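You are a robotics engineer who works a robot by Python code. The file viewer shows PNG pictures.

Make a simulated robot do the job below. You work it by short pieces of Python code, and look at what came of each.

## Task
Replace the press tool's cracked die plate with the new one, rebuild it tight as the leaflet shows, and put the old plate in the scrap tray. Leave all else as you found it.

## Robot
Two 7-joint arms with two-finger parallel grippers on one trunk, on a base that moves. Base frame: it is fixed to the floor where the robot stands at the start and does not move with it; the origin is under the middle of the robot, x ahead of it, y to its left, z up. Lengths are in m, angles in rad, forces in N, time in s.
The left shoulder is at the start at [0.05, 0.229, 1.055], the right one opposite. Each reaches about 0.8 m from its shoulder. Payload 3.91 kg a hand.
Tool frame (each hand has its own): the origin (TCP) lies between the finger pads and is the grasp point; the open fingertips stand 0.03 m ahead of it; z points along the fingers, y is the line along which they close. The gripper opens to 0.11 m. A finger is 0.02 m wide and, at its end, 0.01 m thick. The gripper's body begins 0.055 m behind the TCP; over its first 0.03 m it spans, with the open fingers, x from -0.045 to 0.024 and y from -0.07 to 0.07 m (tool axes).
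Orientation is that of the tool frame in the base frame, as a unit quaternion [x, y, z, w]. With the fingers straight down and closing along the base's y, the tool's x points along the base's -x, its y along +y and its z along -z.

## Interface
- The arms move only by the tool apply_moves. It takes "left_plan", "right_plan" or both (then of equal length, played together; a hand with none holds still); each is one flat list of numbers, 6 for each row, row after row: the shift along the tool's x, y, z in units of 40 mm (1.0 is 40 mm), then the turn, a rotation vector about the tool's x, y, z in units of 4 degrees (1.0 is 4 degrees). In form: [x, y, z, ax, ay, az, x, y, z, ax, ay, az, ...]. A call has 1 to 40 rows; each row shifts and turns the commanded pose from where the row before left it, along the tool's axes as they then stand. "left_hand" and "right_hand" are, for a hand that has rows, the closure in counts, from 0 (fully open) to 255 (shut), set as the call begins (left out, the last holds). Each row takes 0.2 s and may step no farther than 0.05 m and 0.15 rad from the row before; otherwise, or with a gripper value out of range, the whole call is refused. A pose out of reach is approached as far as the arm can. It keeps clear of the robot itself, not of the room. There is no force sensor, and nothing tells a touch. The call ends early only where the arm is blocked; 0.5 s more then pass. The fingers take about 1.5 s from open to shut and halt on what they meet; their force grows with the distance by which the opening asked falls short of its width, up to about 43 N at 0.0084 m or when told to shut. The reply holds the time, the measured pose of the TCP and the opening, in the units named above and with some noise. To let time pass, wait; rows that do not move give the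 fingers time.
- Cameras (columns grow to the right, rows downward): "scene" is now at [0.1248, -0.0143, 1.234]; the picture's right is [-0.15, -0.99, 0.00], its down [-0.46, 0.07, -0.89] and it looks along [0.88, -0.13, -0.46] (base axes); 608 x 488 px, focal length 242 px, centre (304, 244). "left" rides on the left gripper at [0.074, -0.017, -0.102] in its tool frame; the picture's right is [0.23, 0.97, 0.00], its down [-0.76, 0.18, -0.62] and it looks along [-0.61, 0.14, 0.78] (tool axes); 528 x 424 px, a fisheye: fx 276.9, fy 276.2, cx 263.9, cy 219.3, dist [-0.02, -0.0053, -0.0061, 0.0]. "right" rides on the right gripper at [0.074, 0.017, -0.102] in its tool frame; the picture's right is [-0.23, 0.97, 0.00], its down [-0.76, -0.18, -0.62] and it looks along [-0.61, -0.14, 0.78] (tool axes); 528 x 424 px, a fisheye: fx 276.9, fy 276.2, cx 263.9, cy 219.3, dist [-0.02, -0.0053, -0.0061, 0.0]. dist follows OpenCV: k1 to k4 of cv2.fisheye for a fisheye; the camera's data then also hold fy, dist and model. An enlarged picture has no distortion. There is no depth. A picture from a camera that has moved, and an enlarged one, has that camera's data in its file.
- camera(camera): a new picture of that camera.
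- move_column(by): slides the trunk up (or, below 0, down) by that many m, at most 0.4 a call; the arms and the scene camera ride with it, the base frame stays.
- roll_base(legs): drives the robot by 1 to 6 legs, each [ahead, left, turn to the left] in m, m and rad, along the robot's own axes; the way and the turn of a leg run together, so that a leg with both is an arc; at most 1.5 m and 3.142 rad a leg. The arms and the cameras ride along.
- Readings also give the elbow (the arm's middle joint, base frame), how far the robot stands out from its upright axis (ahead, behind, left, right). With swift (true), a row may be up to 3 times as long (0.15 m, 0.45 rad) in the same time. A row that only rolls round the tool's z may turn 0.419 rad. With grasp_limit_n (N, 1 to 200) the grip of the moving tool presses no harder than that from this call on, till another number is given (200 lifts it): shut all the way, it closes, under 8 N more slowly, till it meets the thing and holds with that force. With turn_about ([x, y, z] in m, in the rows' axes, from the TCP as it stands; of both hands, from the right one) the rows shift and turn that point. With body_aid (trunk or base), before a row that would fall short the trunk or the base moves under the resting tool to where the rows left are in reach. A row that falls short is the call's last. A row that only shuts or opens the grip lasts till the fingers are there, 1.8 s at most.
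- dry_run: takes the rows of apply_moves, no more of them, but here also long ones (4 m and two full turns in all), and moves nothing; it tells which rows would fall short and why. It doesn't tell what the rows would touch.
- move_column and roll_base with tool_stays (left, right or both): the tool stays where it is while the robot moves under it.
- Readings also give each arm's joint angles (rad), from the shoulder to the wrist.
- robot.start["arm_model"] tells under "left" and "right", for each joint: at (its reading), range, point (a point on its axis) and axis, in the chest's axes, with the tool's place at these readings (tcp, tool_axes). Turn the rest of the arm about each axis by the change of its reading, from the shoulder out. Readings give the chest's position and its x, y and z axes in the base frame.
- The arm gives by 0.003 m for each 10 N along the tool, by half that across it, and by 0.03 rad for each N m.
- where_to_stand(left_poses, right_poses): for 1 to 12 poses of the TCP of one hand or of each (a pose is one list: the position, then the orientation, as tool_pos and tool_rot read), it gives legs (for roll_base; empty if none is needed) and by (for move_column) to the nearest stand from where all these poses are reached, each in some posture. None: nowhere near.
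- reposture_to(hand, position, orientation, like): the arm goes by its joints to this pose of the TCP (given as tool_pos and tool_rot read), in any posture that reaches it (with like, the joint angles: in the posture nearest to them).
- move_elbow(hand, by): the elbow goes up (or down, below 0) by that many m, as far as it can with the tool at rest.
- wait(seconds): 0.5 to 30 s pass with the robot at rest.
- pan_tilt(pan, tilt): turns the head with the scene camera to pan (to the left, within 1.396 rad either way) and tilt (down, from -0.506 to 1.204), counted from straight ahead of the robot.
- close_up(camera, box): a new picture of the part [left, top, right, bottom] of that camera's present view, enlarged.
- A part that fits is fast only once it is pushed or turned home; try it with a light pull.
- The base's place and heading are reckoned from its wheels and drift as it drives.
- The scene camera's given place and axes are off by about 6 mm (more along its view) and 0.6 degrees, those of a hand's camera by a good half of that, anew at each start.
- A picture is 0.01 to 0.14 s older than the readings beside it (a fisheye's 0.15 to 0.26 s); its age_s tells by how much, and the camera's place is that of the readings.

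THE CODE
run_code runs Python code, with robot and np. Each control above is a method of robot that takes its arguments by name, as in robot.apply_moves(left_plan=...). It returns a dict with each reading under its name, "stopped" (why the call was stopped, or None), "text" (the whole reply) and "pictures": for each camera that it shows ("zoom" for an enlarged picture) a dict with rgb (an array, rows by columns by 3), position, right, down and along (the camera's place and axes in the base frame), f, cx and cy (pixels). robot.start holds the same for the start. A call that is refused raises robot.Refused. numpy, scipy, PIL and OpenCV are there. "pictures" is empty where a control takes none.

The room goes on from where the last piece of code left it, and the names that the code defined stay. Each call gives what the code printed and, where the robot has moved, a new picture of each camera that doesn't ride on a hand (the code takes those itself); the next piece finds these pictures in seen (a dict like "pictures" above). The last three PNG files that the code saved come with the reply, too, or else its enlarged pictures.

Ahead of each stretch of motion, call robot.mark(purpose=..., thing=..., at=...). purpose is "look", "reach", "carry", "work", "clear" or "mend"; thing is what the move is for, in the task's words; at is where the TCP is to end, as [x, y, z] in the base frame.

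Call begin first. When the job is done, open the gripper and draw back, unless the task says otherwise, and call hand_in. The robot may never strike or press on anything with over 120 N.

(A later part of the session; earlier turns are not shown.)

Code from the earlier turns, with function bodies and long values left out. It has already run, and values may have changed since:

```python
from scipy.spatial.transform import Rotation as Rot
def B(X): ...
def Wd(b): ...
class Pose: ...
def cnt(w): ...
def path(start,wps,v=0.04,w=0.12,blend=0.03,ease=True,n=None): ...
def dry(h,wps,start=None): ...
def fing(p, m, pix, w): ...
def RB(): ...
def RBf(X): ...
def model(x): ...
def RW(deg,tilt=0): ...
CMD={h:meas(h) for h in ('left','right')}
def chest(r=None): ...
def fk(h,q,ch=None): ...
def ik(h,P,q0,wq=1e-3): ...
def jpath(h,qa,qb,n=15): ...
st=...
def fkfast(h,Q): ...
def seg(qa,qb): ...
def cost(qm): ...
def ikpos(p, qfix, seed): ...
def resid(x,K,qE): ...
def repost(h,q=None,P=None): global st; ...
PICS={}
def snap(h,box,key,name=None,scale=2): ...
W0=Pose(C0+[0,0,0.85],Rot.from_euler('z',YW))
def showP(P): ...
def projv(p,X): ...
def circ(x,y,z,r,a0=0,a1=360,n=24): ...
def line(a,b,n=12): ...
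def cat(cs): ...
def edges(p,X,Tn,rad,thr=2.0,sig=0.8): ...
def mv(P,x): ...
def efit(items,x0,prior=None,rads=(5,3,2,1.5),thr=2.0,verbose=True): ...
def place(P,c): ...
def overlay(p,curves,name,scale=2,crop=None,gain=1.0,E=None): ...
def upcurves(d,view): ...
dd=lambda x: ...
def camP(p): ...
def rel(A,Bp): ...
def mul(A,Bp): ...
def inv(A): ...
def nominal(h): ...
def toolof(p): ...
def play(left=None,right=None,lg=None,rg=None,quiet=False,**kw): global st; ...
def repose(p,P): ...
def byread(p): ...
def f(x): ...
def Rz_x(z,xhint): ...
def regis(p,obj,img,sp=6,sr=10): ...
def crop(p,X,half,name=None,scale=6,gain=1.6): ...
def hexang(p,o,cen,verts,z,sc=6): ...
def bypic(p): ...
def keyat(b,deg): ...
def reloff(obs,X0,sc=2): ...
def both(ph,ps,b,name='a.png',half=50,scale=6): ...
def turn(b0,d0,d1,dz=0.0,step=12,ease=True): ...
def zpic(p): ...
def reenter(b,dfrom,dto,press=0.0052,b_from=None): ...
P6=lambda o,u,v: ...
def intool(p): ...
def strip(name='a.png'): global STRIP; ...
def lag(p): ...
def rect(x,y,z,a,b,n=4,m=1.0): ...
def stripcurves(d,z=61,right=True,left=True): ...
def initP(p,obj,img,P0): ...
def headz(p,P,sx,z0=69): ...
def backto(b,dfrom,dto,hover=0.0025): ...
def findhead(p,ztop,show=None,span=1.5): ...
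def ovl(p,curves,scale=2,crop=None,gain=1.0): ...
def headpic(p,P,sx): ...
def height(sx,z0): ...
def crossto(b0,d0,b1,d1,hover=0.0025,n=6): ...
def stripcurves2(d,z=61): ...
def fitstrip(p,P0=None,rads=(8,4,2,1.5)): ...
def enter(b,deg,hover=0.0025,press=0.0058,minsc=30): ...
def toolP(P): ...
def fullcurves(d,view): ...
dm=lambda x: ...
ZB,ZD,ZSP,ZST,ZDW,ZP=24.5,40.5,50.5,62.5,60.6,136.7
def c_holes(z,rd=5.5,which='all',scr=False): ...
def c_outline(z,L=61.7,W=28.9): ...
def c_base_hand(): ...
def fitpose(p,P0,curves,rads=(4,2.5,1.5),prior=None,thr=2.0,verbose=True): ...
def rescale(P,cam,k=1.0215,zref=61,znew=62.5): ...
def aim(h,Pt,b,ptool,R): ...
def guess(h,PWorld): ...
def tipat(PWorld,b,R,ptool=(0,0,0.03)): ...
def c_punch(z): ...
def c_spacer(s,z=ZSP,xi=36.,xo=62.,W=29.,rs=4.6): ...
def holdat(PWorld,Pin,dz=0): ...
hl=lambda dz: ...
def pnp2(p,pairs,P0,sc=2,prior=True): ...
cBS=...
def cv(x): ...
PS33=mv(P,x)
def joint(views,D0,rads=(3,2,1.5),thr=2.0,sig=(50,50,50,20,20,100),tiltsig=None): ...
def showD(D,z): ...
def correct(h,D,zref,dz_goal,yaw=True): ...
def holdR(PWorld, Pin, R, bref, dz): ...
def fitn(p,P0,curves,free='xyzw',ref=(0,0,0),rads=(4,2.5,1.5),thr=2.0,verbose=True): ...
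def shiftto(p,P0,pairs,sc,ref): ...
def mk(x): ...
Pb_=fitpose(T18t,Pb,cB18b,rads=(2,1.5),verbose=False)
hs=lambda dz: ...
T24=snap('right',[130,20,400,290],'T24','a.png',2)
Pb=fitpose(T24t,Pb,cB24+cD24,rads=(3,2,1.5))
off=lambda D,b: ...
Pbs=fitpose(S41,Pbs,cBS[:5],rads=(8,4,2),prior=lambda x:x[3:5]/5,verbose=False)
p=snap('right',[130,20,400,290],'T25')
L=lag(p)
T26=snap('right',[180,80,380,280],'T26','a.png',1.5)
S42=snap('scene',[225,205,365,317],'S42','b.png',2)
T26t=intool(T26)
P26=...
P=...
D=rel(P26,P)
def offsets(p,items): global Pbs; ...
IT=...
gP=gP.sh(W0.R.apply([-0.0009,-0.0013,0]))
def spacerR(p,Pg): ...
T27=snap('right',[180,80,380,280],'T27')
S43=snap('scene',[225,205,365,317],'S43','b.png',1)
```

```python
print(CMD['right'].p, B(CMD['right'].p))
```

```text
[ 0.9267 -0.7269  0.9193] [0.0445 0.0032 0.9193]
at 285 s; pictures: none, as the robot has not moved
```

```python
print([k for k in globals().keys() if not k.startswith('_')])
print(list(PICS.keys()))
r=robot.camera(camera='scene')
from PIL import Image
Image.fromarray(r['pictures']['scene']['rgb']).resize((1216,976),Image.LANCZOS).save('sc.png')
for n in ['gS','pS','gU','gP','PDie','PDie2','PW9','gK2','parkU_meas']:
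    v=globals()[n]
    print(n, B(v.p) if hasattr(v,'p') else v, np.degrees((RW(0).inv()*v.R).as_rotvec()) if hasattr(v,'R') else '')
```

```text
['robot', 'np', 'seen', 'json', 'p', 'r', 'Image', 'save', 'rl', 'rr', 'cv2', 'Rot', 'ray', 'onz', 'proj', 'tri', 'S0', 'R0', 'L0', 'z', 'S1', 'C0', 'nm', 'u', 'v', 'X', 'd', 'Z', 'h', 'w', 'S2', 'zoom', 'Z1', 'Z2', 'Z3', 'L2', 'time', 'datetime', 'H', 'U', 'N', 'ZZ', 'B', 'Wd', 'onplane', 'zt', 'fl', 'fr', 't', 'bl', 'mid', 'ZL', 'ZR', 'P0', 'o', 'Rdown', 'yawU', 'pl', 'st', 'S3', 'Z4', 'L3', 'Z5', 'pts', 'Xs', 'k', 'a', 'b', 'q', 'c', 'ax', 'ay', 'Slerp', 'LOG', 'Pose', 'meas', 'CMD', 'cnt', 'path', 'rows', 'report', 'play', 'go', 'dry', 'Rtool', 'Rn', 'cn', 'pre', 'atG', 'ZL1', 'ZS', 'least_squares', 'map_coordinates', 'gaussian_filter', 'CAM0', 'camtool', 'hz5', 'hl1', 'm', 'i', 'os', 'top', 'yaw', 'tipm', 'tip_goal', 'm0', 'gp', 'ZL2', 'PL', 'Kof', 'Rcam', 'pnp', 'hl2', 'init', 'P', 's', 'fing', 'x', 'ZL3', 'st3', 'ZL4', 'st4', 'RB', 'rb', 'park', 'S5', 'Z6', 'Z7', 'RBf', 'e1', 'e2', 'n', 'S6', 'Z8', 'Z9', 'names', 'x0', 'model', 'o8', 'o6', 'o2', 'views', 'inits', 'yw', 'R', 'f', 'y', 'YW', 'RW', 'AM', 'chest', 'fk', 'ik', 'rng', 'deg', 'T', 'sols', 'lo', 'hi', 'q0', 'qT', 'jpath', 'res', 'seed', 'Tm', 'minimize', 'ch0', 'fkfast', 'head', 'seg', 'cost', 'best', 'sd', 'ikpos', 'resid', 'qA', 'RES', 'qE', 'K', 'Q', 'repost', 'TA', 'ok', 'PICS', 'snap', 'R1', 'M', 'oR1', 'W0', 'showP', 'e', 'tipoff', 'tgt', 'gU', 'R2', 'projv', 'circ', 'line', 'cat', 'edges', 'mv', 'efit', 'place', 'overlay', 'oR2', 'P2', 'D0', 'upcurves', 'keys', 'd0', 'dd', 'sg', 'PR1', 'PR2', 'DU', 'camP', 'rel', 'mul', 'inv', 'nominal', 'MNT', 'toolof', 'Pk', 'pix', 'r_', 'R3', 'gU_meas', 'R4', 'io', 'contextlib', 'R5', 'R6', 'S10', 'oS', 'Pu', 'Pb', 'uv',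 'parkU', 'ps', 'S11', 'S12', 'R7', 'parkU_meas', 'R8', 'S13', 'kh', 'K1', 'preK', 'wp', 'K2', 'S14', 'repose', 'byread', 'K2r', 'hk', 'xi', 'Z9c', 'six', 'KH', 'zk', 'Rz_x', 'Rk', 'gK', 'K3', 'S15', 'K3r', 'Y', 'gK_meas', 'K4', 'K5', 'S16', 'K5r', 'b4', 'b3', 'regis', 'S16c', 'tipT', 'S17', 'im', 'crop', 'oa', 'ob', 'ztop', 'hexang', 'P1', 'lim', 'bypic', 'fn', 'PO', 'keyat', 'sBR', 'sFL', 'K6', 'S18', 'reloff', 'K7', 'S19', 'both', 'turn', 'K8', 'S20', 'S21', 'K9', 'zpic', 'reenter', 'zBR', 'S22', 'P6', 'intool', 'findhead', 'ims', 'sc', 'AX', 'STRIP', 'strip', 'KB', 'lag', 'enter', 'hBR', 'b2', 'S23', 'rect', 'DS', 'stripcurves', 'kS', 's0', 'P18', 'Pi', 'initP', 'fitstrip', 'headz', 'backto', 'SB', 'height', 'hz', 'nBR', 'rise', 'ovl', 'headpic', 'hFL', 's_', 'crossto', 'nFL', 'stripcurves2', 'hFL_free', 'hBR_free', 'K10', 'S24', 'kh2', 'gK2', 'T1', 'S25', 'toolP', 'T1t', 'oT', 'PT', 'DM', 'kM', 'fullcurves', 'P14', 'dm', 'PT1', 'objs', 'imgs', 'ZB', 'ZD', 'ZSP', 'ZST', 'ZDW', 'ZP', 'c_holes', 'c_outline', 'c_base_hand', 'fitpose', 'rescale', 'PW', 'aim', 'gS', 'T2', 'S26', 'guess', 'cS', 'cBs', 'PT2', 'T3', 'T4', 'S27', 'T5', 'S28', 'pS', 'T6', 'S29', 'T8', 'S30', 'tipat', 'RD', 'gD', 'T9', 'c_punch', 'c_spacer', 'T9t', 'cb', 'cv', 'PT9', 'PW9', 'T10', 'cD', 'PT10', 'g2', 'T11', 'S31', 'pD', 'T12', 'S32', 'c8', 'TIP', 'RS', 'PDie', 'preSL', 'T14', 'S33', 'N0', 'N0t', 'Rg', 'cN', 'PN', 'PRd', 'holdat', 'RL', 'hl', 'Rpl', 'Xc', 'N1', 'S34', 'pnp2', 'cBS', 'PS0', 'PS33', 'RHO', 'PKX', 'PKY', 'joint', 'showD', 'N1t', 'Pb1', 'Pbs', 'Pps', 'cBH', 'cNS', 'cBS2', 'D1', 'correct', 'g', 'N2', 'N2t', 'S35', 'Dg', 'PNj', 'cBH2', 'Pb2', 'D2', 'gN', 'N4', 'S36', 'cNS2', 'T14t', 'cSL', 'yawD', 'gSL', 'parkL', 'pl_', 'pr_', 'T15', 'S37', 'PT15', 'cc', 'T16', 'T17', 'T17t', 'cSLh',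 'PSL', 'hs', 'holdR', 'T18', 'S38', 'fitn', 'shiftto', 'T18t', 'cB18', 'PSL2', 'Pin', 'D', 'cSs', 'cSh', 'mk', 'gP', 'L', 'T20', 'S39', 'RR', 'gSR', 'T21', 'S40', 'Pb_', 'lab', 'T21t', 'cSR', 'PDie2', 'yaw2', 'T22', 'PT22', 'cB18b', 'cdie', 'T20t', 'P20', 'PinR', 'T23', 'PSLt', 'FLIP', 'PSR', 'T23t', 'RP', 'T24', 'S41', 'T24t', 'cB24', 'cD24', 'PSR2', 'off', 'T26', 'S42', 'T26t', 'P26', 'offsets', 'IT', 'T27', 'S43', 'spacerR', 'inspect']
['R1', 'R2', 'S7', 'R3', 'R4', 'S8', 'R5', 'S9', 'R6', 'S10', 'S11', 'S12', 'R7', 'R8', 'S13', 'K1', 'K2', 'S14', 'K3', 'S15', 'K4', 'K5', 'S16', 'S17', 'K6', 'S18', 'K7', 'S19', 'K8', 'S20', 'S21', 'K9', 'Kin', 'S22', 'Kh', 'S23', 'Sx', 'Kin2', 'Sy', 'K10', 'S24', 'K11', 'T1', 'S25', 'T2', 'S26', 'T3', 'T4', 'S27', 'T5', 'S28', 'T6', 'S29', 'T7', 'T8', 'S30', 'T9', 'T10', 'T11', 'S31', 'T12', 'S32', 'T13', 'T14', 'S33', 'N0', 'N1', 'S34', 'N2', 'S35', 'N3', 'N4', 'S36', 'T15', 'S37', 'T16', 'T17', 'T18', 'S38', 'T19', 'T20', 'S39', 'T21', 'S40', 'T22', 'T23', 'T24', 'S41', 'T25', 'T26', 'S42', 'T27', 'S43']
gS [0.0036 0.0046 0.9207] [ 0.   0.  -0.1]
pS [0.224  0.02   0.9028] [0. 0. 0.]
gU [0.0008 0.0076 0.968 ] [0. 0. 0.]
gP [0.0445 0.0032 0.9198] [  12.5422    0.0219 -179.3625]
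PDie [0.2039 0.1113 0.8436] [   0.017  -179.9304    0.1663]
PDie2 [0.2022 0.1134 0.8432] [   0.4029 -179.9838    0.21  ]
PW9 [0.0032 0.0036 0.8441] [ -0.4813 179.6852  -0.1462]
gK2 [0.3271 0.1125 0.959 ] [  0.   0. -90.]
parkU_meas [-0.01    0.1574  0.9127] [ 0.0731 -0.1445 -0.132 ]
at 285 s; pictures: sc.png
```

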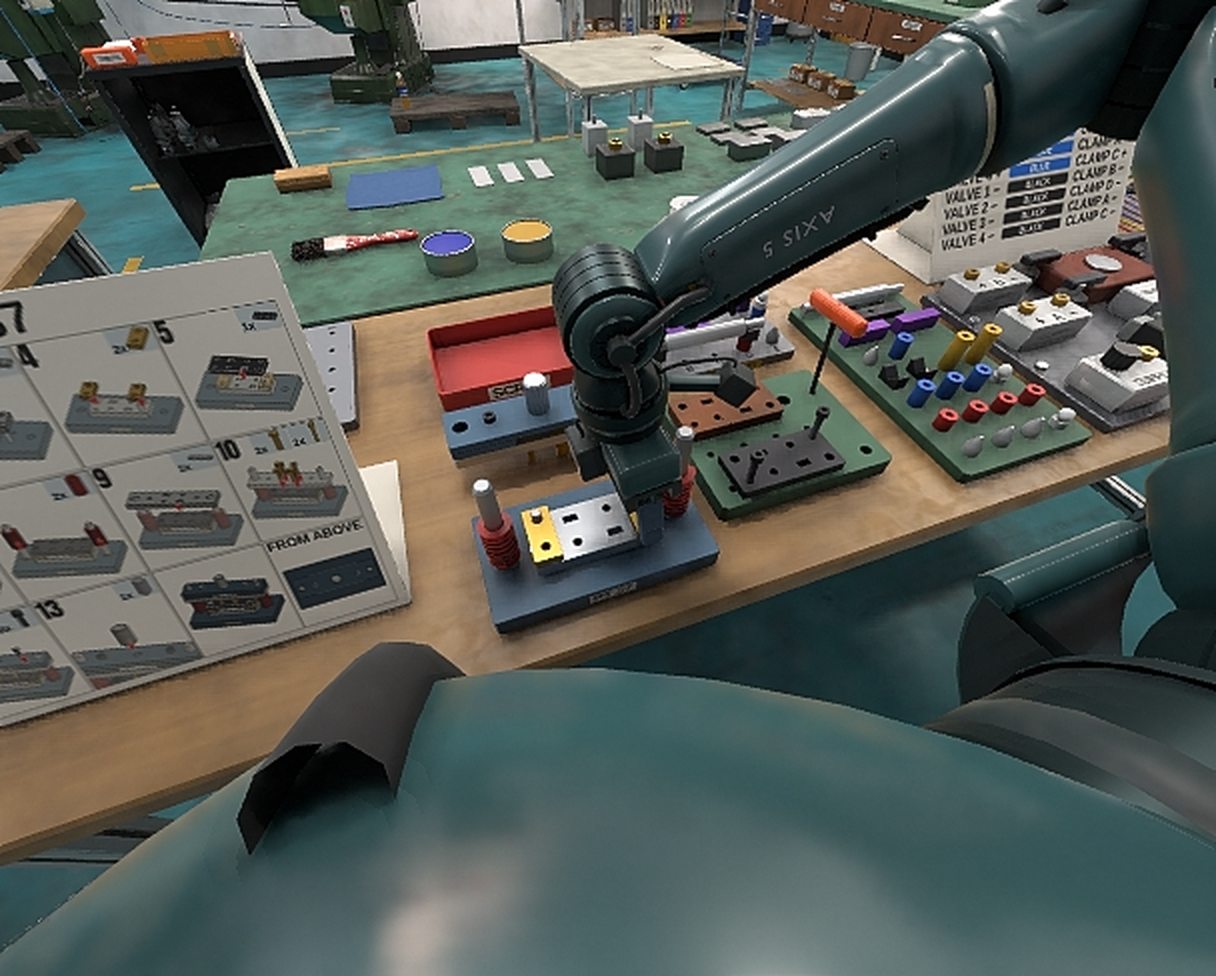

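```python
p=snap('scene',[335,170,455,266],'S44','a.png',2)
p=snap('right',[130,20,400,290],'T28','b.png',2)
```

```text
at 285 s; pictures: a.png, b.png
```

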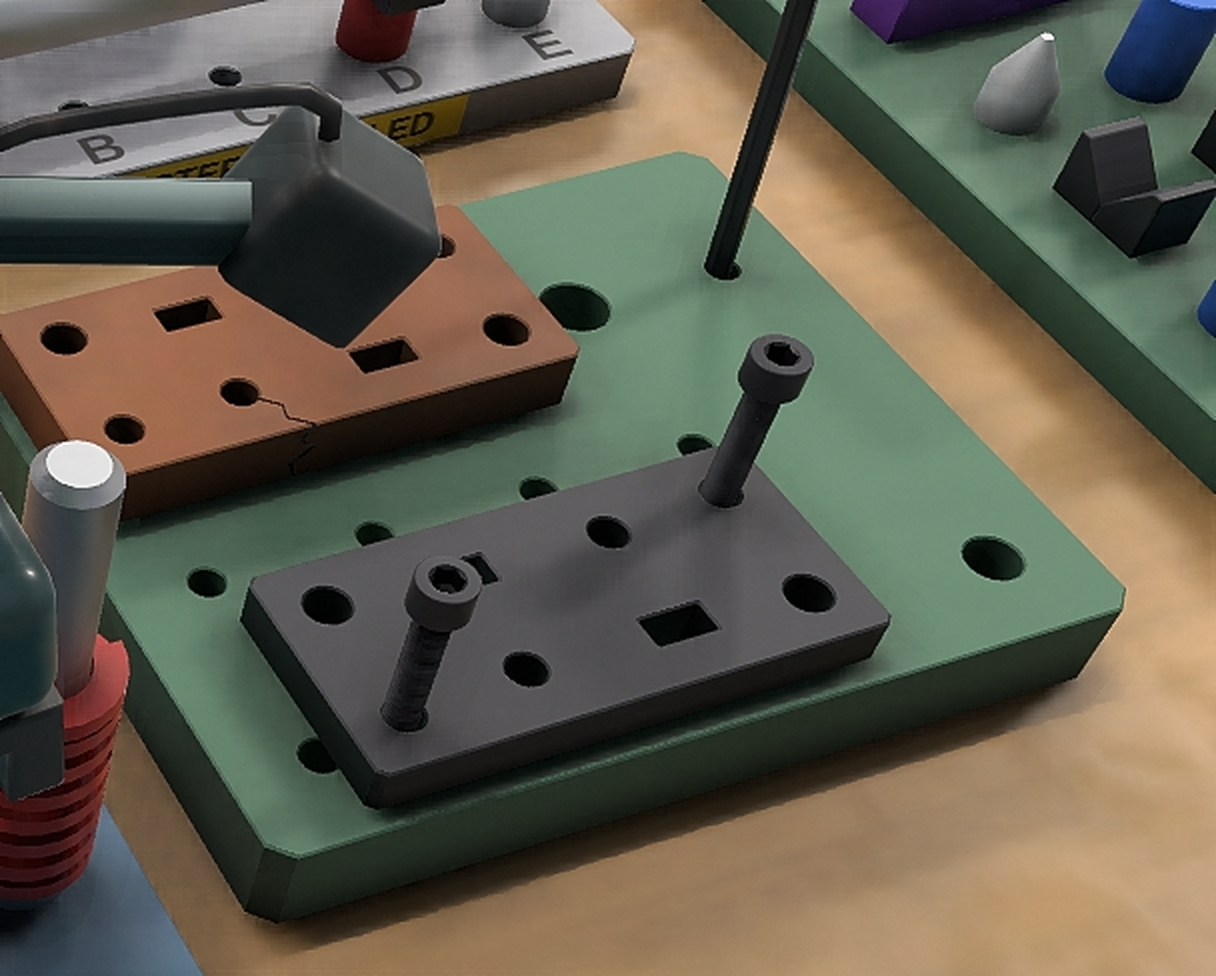

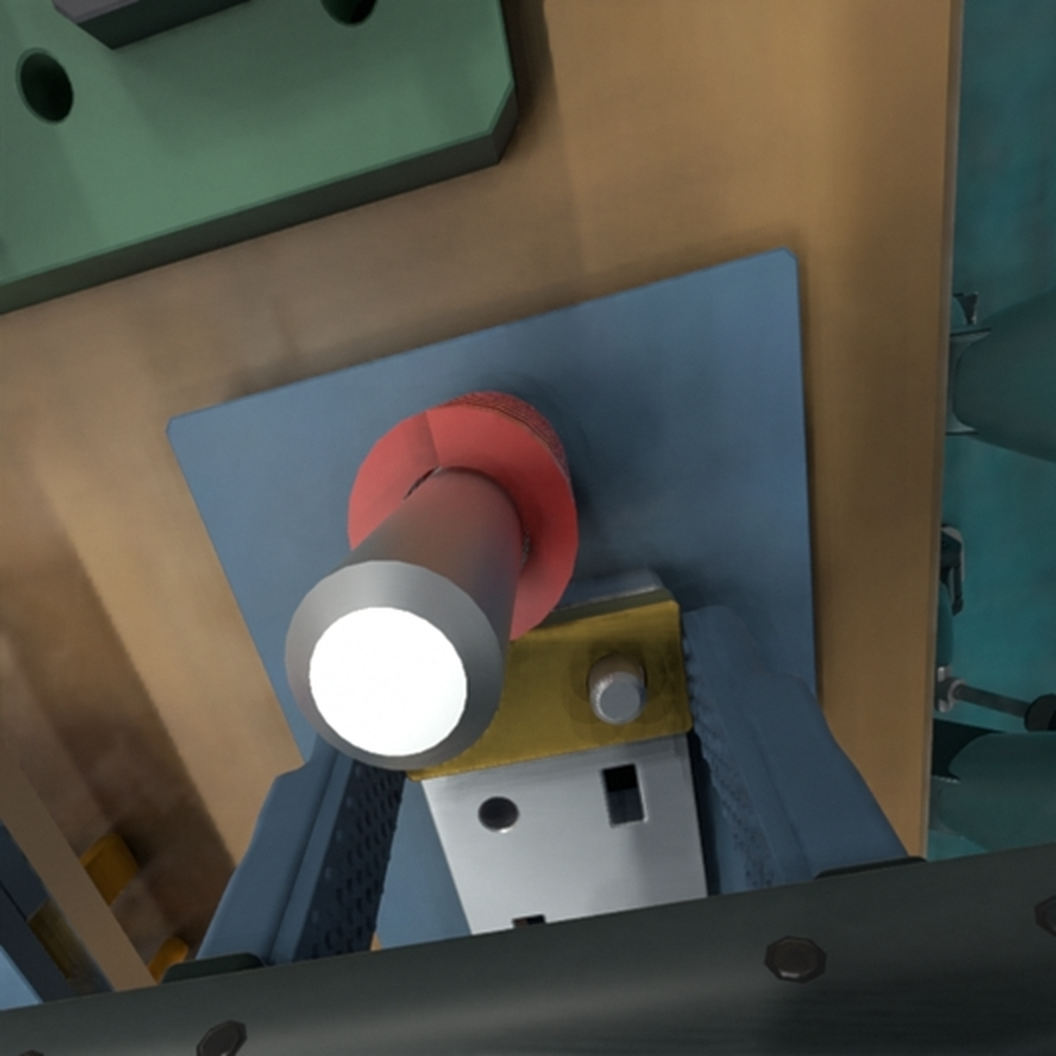

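```python
c=CMD['right']
hov=Pose(Wd([0.224,0.022,0.950]),RW(0))
up1=c.up(0.118)
mid=Pose(Wd([0.17,0.015,1.045]),RW(-60,2))
top=Pose(Wd([0.224,0.022,1.01]),RW(0))
print(dry('right',[up1,Pose(Wd([0.10,0.008,1.045]),RW(-120,5)),mid,top,hov]))
```

```text
every row is in reach
at 285 s; pictures: scene
```

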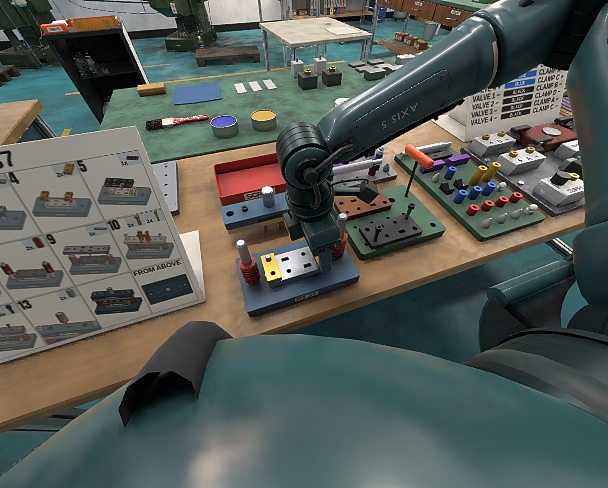

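```python
robot.mark(purpose='clear',thing='right yellow spacer',at=[float(x) for x in up1.p])
play(right=[CMD['right']],rg=cnt(0.078),quiet=True)
print(st['right_opening'])
robot.mark(purpose='reach',thing='black stripper plate with its screws',at=[float(x) for x in hov.p])
ps=path(CMD['right'],[up1,Pose(Wd([0.10,0.008,1.045]),RW(-120,5)),mid,top,hov],v=0.04,w=0.135,blend=0.02)
play(right=ps+[ps[-1]]*2)
p=snap('right',[130,20,400,290],'T29','b.png',2)
p=snap('scene',[225,205,365,317],'S45','a.png',2)
```

```text
0.0778
right at [0.2248 0.024  0.9503] err mm [0.8 2.  0.3] rot err deg [-0.22  0.07 -0.1 ] open 0.0778 q [1.941, 1.3, -1.96, 2.101, -1.503, 1.492, -0.785] t 292.8
at 293 s; pictures: scene, b.png, a.png
```

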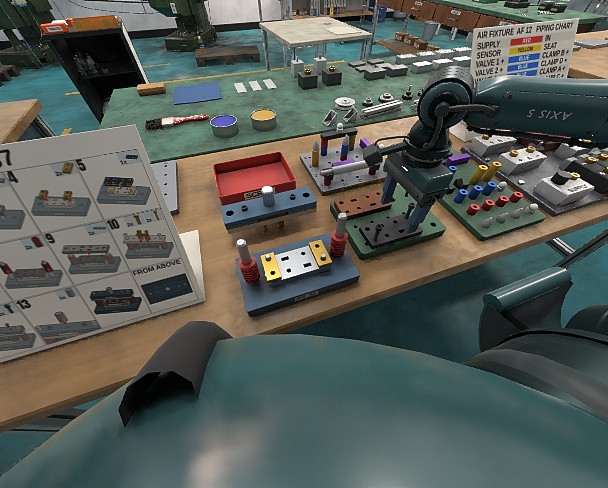

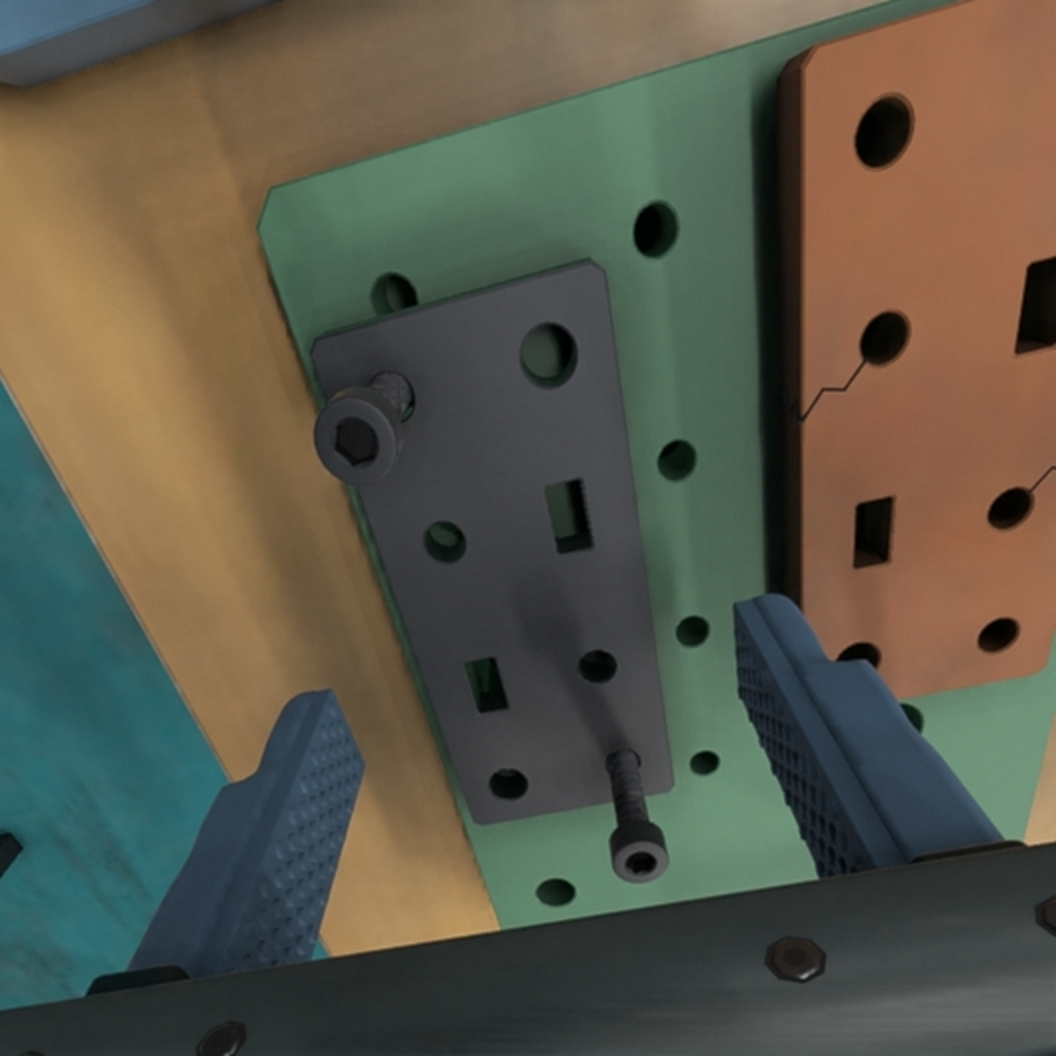

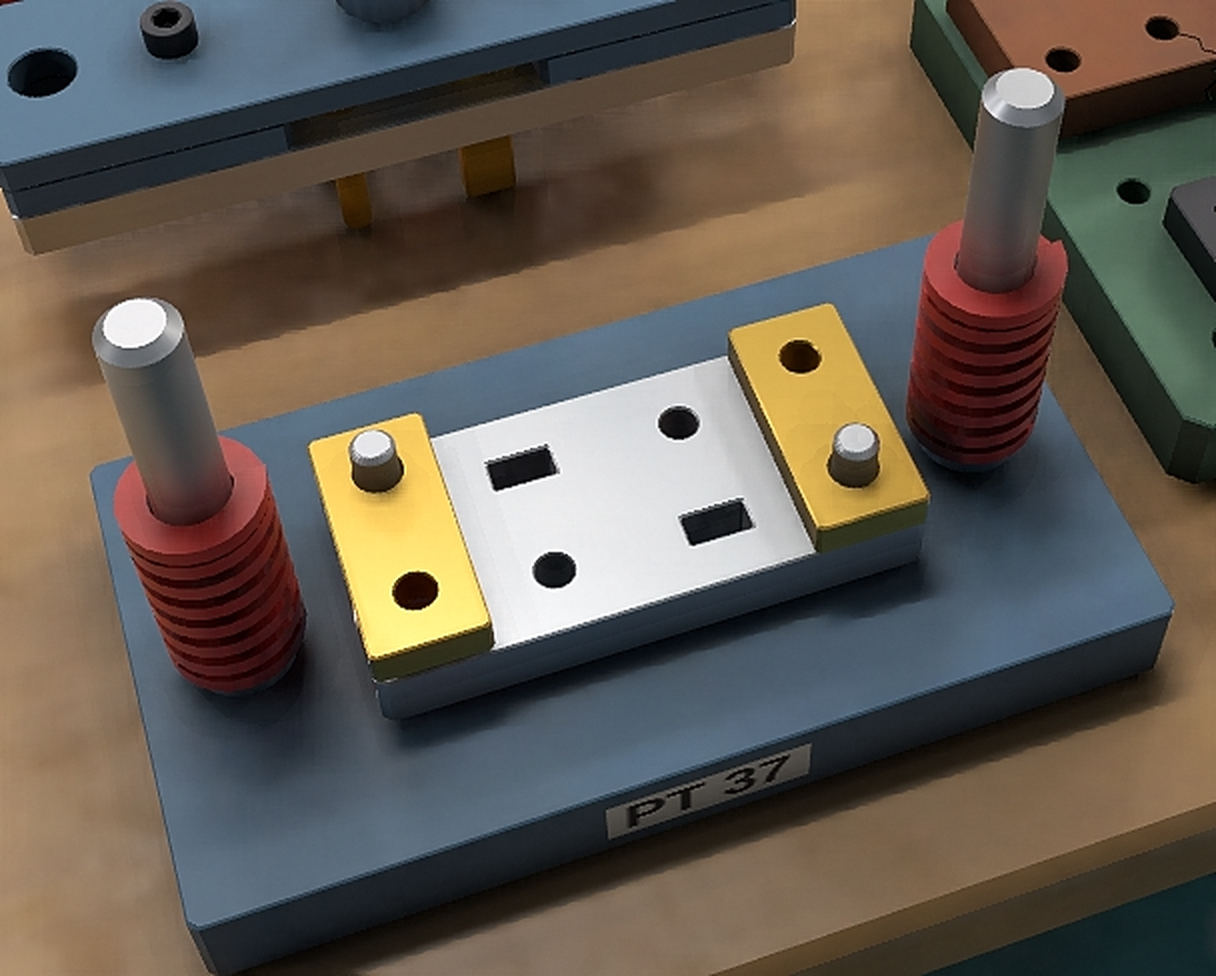

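```python
T29t=intool(PICS['T29'])
Pg=Pose(Wd([0.224,0.022,0.873+0.012-0.0625]),W0.R)
pairs=[((-49,16,ZST),(548,355)),((-19,-14,ZST),(445,541)),((-18,14,ZST),(569,515)),((19,14,ZST),(597,665)),((18,-14,ZST),(487,684)),((49,-16,ZST),(508,783))]
P,e=pnp2(T29t,pairs,guess('right',Pg));print(e)
cST=c_holes(ZST)+[line((-58,-28.9,ZST),(58,-28.9,ZST),24),line((-58,28.9,ZST),(58,28.9,ZST),24),line((-61.7,-25,ZST),(-61.7,25,ZST),10),line((61.7,-25,ZST),(61.7,5,ZST),6)]
PT29=fitpose(T29t,P,cST,prior=lambda x:x[3:5]/8)
Pw=mul(CMD['right'],PT29);print(showP(mul(Pw,Pose(np.array([0,0,ZST/1000]),Rot.identity()))))
Image.fromarray(ovl(T29t,[place(PT29,cat(cST))])).save('b.png')
print(IT and [i[0] for i in IT])
offsets(PICS['S45'],IT+[('sR',[circ(49,16,ZSP,4.6,n=16)])])
```

```text
1.3
edges 151 of 152 median px 0.2
[223.07  20.29 881.68] zyx [-0.06 -0.79  0.47]
['die L', 'die R', 'spacer L hole']
   die L [0.55 0.39]   die R [0.53 0.27]   spacer L hole [0.51 1.17]   sR [ 0.13 -0.47]
at 293 s; pictures: b.png
```

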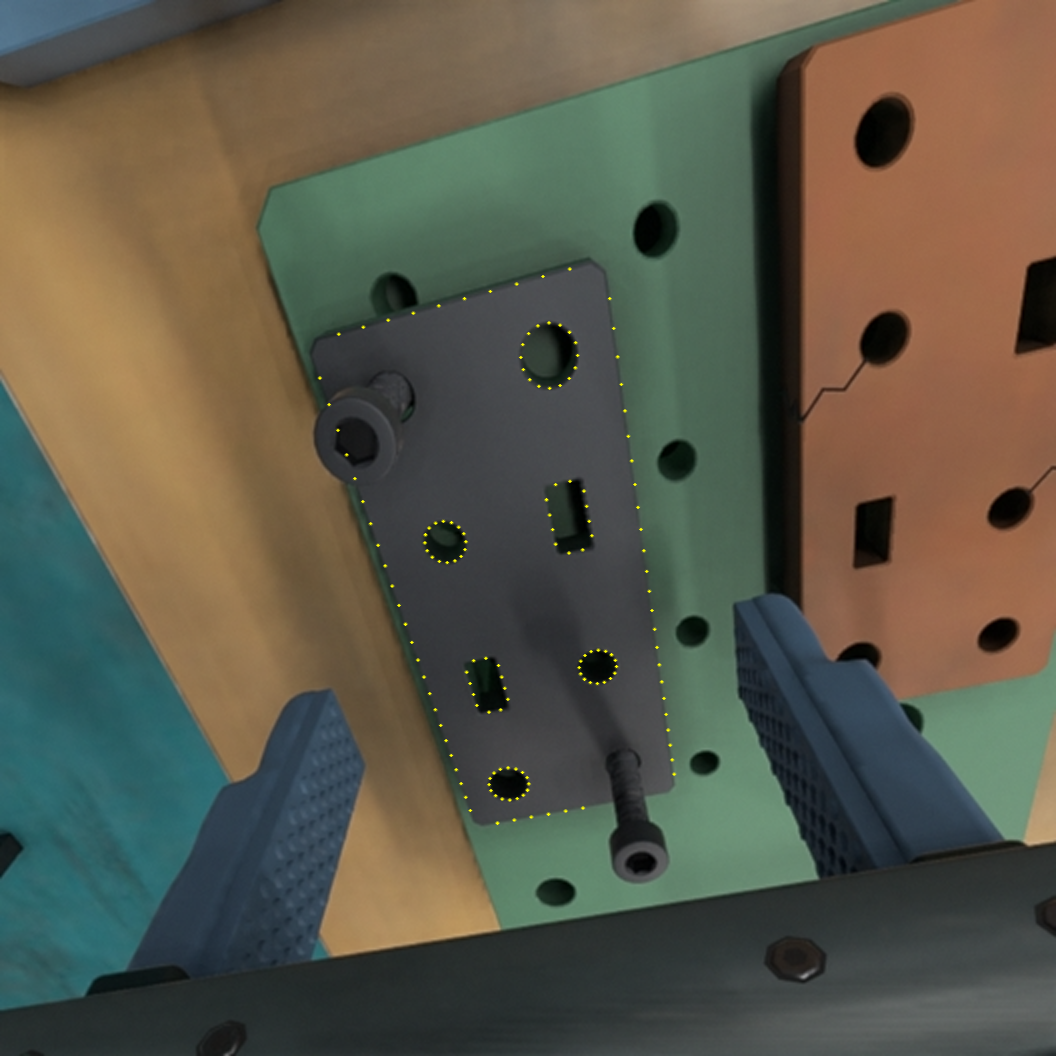

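```python
p=snap('scene',[250,225,350,305],'S46')
Pbs=fitpose(p,Pbs,cBS,rads=(8,4,2),prior=lambda x:x[3:5]/5)
im=ovl(p,[place(Pbs,cat([circ(-49,16,ZSP,5.5),circ(-49,-16,ZSP,4.6),circ(49,-16,ZSP,5.5),circ(49,16,ZSP,4.6)])),place(Pbs,cat([circ(-49,16,ZDW,3.5),circ(49,-16,ZDW,3.5)]))],scale=4)
Image.fromarray(im[500:1700,200:1100]).save('a.png');Image.fromarray(im[200:1400,1400:2400]).save('b.png')
for lab,cc in [('Ldowelhole',[circ(-49,16,ZSP,5.5,180,360)]),('Lscr',[circ(-49,-16,ZSP,4.6)]),('Ldoweltop',[circ(-49,16,ZDW,3.5)]),('Rdowelhole',[circ(49,-16,ZSP,5.5,180,360)]),('Rscr',[circ(49,16,ZSP,4.6)]),('Rdoweltop',[circ(49,-16,ZDW,3.5)])]:
    P=fitn(p,Pbs,cc,free='xy',rads=(5,3,2,1.5),verbose=False);print(lab,np.round(rel(Pbs,P).p[:2]*1000,2))
```

```text
numpy/_core/fromnumeric.py:3860: RuntimeWarning: Mean of empty slice.
  return _methods._mean(a, axis=axis, dtype=dtype,
numpy/_core/_methods.py:144: RuntimeWarning: invalid value encountered in scalar divide
  ret = ret.dtype.type(ret / rcount)
edges 0 of 105 median px nan
Ldowelhole [0. 0.]
Lscr [0. 0.]
Ldoweltop [0. 0.]
Rdowelhole [0. 0.]
Rscr [0. 0.]
Rdoweltop [0. 0.]
at 293 s; pictures: a.png, b.png
```

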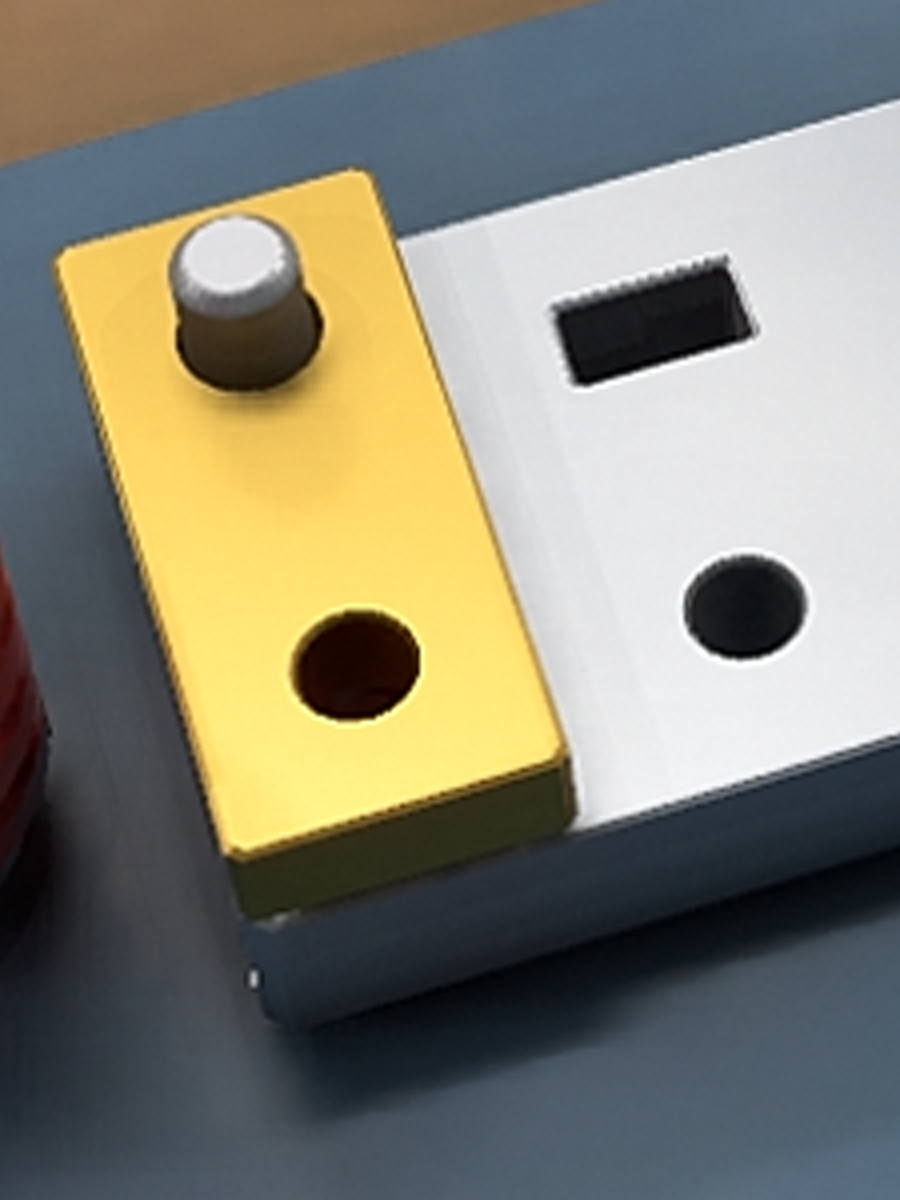

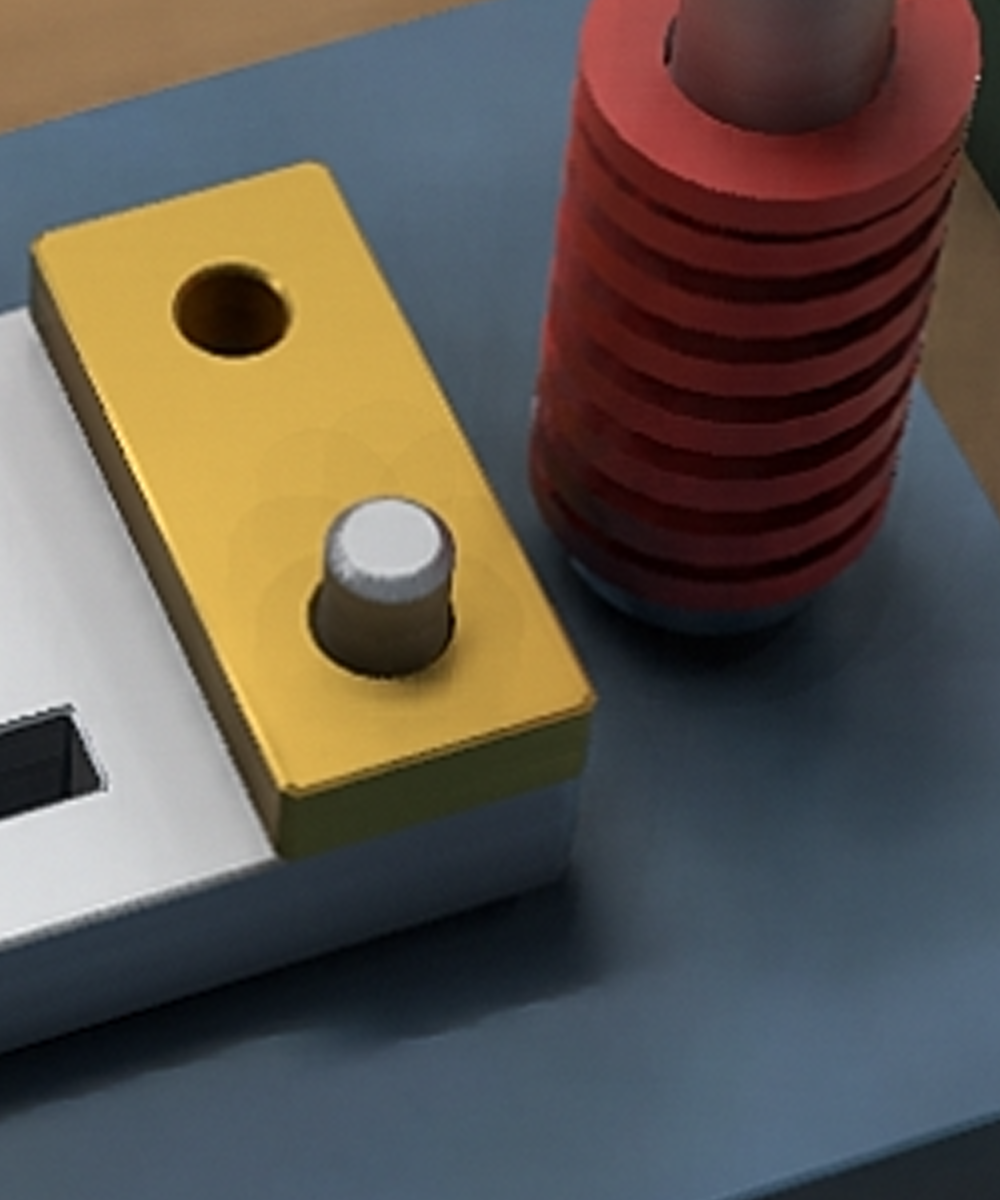

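```python
print(showP(Pbs))
for k in ['S45','S46']:
    p=PICS[k];print(k,{a:(np.round(b,4) if a not in('rgb','st','cmd','cam') and not isinstance(b,(str,dict)) else None) for a,b in p.items()})
    print(projv(p,place(Pbs,cat(cBS))[0])[::15])
```

```text
[ 25106.62  26134.35 -53901.03] zyx [-29.21   0.07  -0.44]
S45 {'position': array([ 0.6837, -0.8603,  1.2741]), 'right': array([ 0.5604, -0.8282,  0.    ]), 'down': array([-0.649 , -0.4391, -0.6213]), 'along': array([ 0.5146,  0.3481, -0.7836]), 'f': np.float64(1049.6), 'cx': np.float64(343.1), 'cy': np.float64(170.2), 'age_s': np.float64(0.084), 'rgb': None, 'st': None, 'cmd': None, 'cam': None, '_g': array([[[ 60.3075,  62.5725,  65.2254, ..., 137.4714, 136.5977, 135.6707],
        [ 55.2438,  63.8611,  70.8843, ..., 137.016 , 136.188 , 135.6748],
        [ 70.8707,  86.8831,  98.2678, ..., 136.7102, 135.6278, 135.3887],
        ...,
        [176.3721, 175.6705, 175.4349, ...,  16.4763,  16.34  ,  16.1634],
        [176.5866, 176.0948, 175.6594, ...,  16.8411,  16.6297,  15.8017],
        [177.4097, 176.872 , 176.0496, ...,  16.8464,  16.5981,  15.619 ]],

       [[ 18.8413,  20.7489,  22.4591, ...,  89.3054,  88.9618,  88.4656],
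        [ 25.4966,  35.5303,  43.8739, ...,  88.9587,  88.7896,  88.5885],
        [ 61.3557,  80.0759,  94.5083, ...,  88.6886,  88.3219,  88.3378],
        ...,
        [146.0191, 145.4983, 145.2885, ...,  38.59  ,  38.2308,  38.101 ],
        [146.0147, 145.7874, 145.3709, ...,  38.3189,  38.2715,  38.1265],
        [146.6934, 146.5698, 145.8803, ...,  37.981 ,  38.116 ,  38.0624]],

       [[ 12.0769,  15.8372,  19.7059, ...,  68.3216,  67.9622,  67.4656],
        [ 25.126 ,  36.8984,  47.7296, ...,  67.9647,  67.7902,  67.5889],
        [ 70.2835,  90.5134, 107.3434, ...,  67.7106,  67.3441,  67.3602],
        ...,
        [113.2009, 112.6024, 112.4033, ...,  41.3896,  41.237 ,  41.2673],
        [113.5079, 112.9582, 112.5065, ...,  41.5004,  41.3921,  41.0285],
        [114.2271, 113.4922, 112.6736, ...,  41.6708,  41.4787,  40.7327]]], shape=(3, 488, 608)), '_sig': np.float64(0.8)}
[[585.9401 305.1153]
 [587.7003 305.3648]
 [585.8174 305.0148]
 [589.4711 305.5315]
 [586.6235 303.2936]
 [586.5759 303.424 ]
 [589.3571 303.6947]]
S46 {'position': array([ 0.6837, -0.8603,  1.2741]), 'right': array([ 0.5604, -0.8282,  0.    ]), 'down': array([-0.649 , -0.4391, -0.6213]), 'along': array([ 0.5146,  0.3481, -0.7836]), 'f': np.float64(1469.4), 'cx': np.float64(328.3), 'cy': np.float64(116.3), 'age_s': np.float64(0.084), 'rgb': None, 'st': None, 'cmd': None, 'cam': None, '_g': array([[[ 83.5609,  83.5443,  83.5321, ...,  72.0697,  71.8898,  72.2062],
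        [ 84.6324,  84.4024,  83.9308, ...,  71.8028,  71.2372,  70.7106],
        [ 85.0442,  84.5688,  83.8179, ...,  72.4406,  72.0426,  71.7053],
        ...,
        [ 89.9446,  90.2966,  90.6044, ...,  79.5469,  79.3796,  78.5936],
        [ 90.4952,  90.6031,  90.6906, ...,  79.6914,  80.134 ,  79.9999],
        [ 91.142 ,  90.7329,  90.7553, ...,  80.673 ,  81.0418,  81.2728]],

       [[ 67.3634,  67.4819,  67.5594, ...,  97.2628,  96.7872,  97.1441],
        [ 68.1151,  68.2897,  68.0666, ...,  96.9183,  96.0045,  95.5855],
        [ 68.6115,  68.6943,  68.2962, ...,  97.4406,  96.8769,  96.6373],
        ...,
        [108.6881, 108.3392, 108.0149, ...,  61.9513,  61.6247,  60.8375],
        [109.6317, 108.9215, 108.2758, ...,  62.0087,  62.2241,  62.0275],
        [111.1015, 109.6306, 108.6462, ...,  62.5037,  62.9393,  63.2626]],

       [[ 53.3788,  53.6479,  53.9671, ...,  80.5246,  79.5834,  79.1032],
        [ 54.0935,  54.2833,  54.1688, ...,  79.8647,  78.9254,  78.2278],
        [ 54.3506,  54.3401,  53.8607, ...,  80.3882,  79.9123,  79.626 ],
        ...,
        [123.7798, 123.6133, 123.1899, ...,  41.6156,  41.7867,  41.2394],
        [123.7451, 123.7225, 123.55  , ...,  41.7822,  42.3561,  42.2437],
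        [124.1639, 123.744 , 123.7379, ...,  42.2522,  42.9333,  43.2839]]], shape=(3, 488, 608)), '_sig': np.float64(0.8)}
[[668.2668 305.1763]
 [670.7311 305.5256]
 [668.0951 305.0355]
 [673.2101 305.759 ]
 [669.2236 302.6259]
 [669.1569 302.8086]
 [673.0506 303.1875]]
at 293 s; pictures: none, as the robot has not moved
```

```python
print([(n,showP(globals()[n])) for n in ['Pb_','PS33','Pb1','PS0']])
Pbs=fitpose(PICS['S45'],Pb_,cBS,rads=(12,8,4,2),prior=lambda x:x[3:5]/5);print(showP(Pbs));Pbs45=Pbs
p=PICS['S46']
im=ovl(p,[place(Pbs,cat([circ(-49,16,ZSP,5.5),circ(-49,-16,ZSP,4.6),circ(49,-16,ZSP,5.5),circ(49,16,ZSP,4.6)])),place(Pbs,cat([circ(-49,16,ZDW,3.5),circ(49,-16,ZDW,3.5)]))],scale=4)
Image.fromarray(im[500:1700,200:1100]).save('a.png');Image.fromarray(im[200:1400,1400:2400]).save('b.png')
for lab,cc in [('Ldowelhole',[circ(-49,16,ZSP,5.5,180,360)]),('Lscr',[circ(-49,-16,ZSP,4.6)]),('Ldoweltop',[circ(-49,16,ZDW,3.5)]),('Rdowelhole',[circ(49,-16,ZSP,5.5,180,360)]),('Rscr',[circ(49,16,ZSP,4.6)]),('Rdoweltop',[circ(49,-16,ZDW,3.5)])]:
    P=fitn(p,Pbs,cc,free='xy',rads=(5,3,2,1.5),verbose=False);print(lab,np.round(rel(Pbs,P).p[:2]*1000,2))
```

```text
[('Pb_', '[-1180.73     6.57    91.5 ] zyx [ 143.26    6.65 -174.83]'), ('PS33', '[  0.55   1.51 850.28] zyx [-0.01 -0.17 -0.44]'), ('Pb1', '[-1145.41    23.55   125.91] zyx [ -37.07    8.14 -173.87]'), ('PS0', '[  0.    0.  855.6] zyx [ 0.  0. -0.]')]
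edges 0 of 105 median px nan
[-1180.73     6.57    91.5 ] zyx [ 143.26    6.65 -174.83]
Ldowelhole [0. 0.]
Lscr [0. 0.]
Ldoweltop [0. 0.]
Rdowelhole [0. 0.]
Rscr [0. 0.]
Rdoweltop [0. 0.]
at 293 s; pictures: a.png, b.png
```

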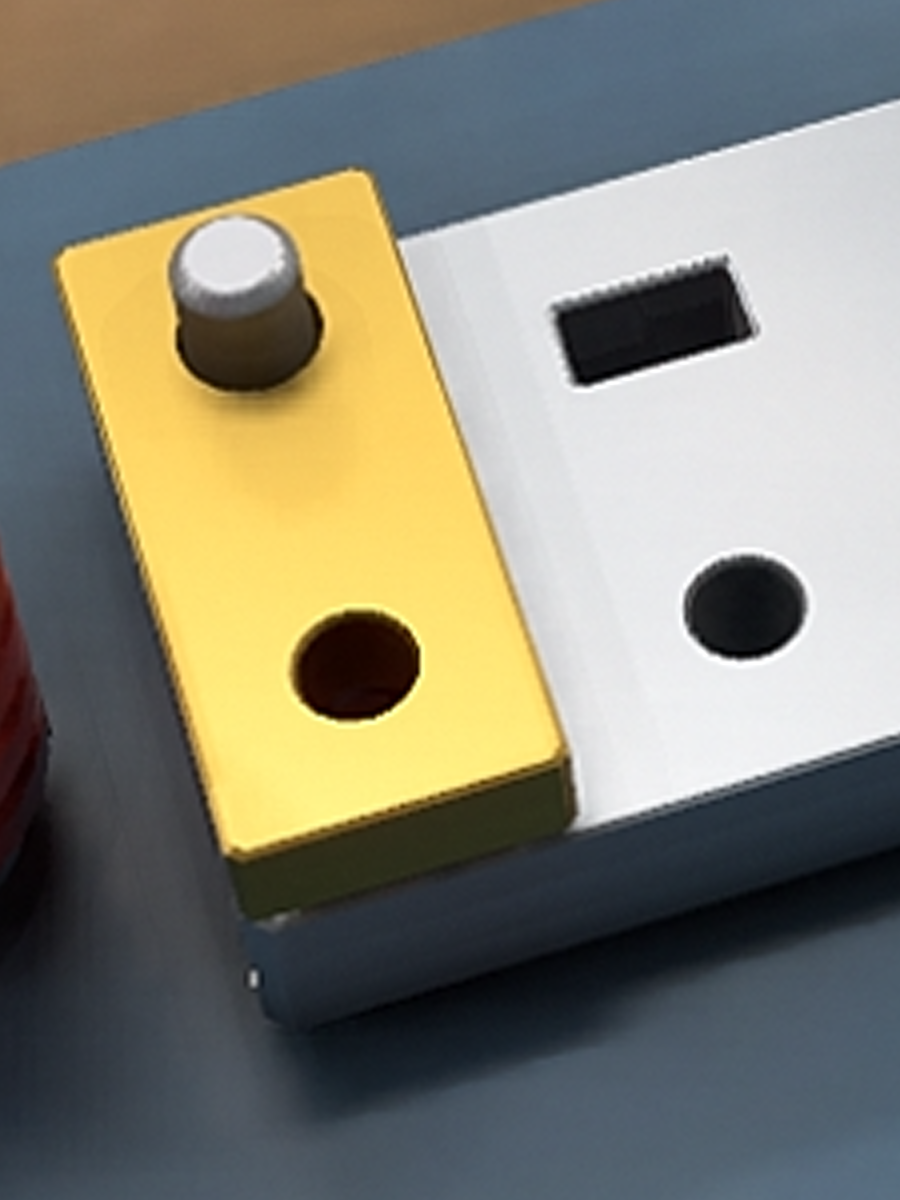

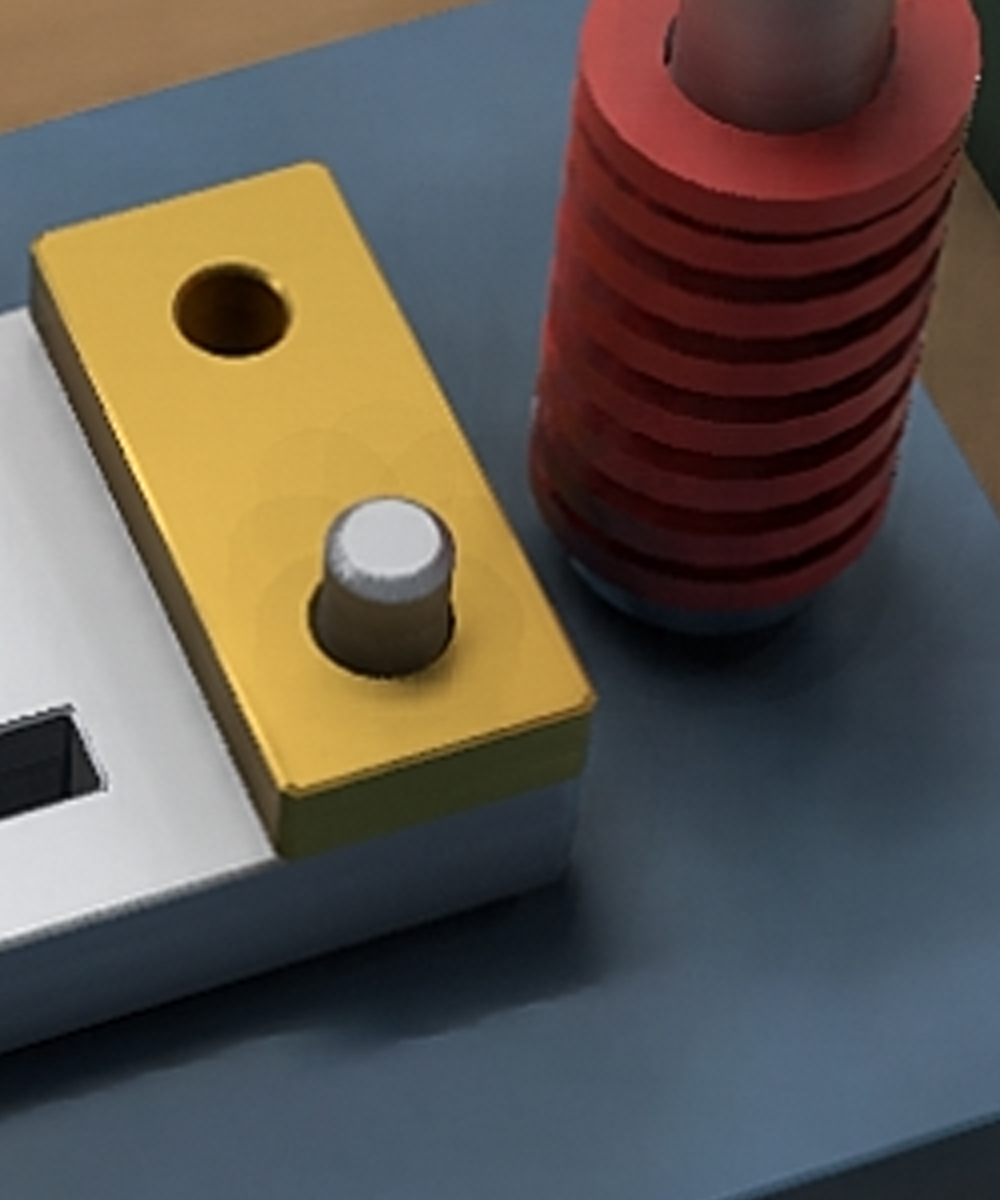

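```python
Pbs=fitpose(PICS['S45'],PS33,cBS,rads=(12,8,4,2),prior=lambda x:x[3:5]/5);print(showP(Pbs));Pbs45=Pbs
p=PICS['S46']
im=ovl(p,[place(Pbs,cat([circ(-49,16,ZSP,5.5),circ(-49,-16,ZSP,4.6),circ(49,-16,ZSP,5.5),circ(49,16,ZSP,4.6)])),place(Pbs,cat([circ(-49,16,ZDW,3.5),circ(49,-16,ZDW,3.5)]))],scale=4)
Image.fromarray(np.hstack([im[500:1700,200:900],im[200:1400,1400:2100]])).save('a.png')
for lab,cc in [('Ldowelhole',[circ(-49,16,ZSP,5.5,180,360)]),('Lscr',[circ(-49,-16,ZSP,4.6)]),('Ldoweltop',[circ(-49,16,ZDW,3.5)]),('Rdowelhole',[circ(49,-16,ZSP,5.5,180,360)]),('Rscr',[circ(49,16,ZSP,4.6)]),('Rdoweltop',[circ(49,-16,ZDW,3.5)]),('die',c_punch(ZD))]:
    P=fitn(p,Pbs,cc,free='xy',rads=(5,3,2,1.5),verbose=False);print(lab,np.round(rel(Pbs,P).p[:2]*1000,2))
```

```text
edges 104 of 105 median px 0.1
[  0.51   1.55 850.34] zyx [ 0.   -0.15 -0.42]
Ldowelhole [0.65 0.85]
Lscr [0.57 1.07]
Ldoweltop [0.48 1.1 ]
Rdowelhole [-0.02 -0.78]
Rscr [ 0.11 -0.45]
Rdoweltop [ 0.04 -0.33]
die [0.59 0.38]
at 293 s; pictures: a.png
```

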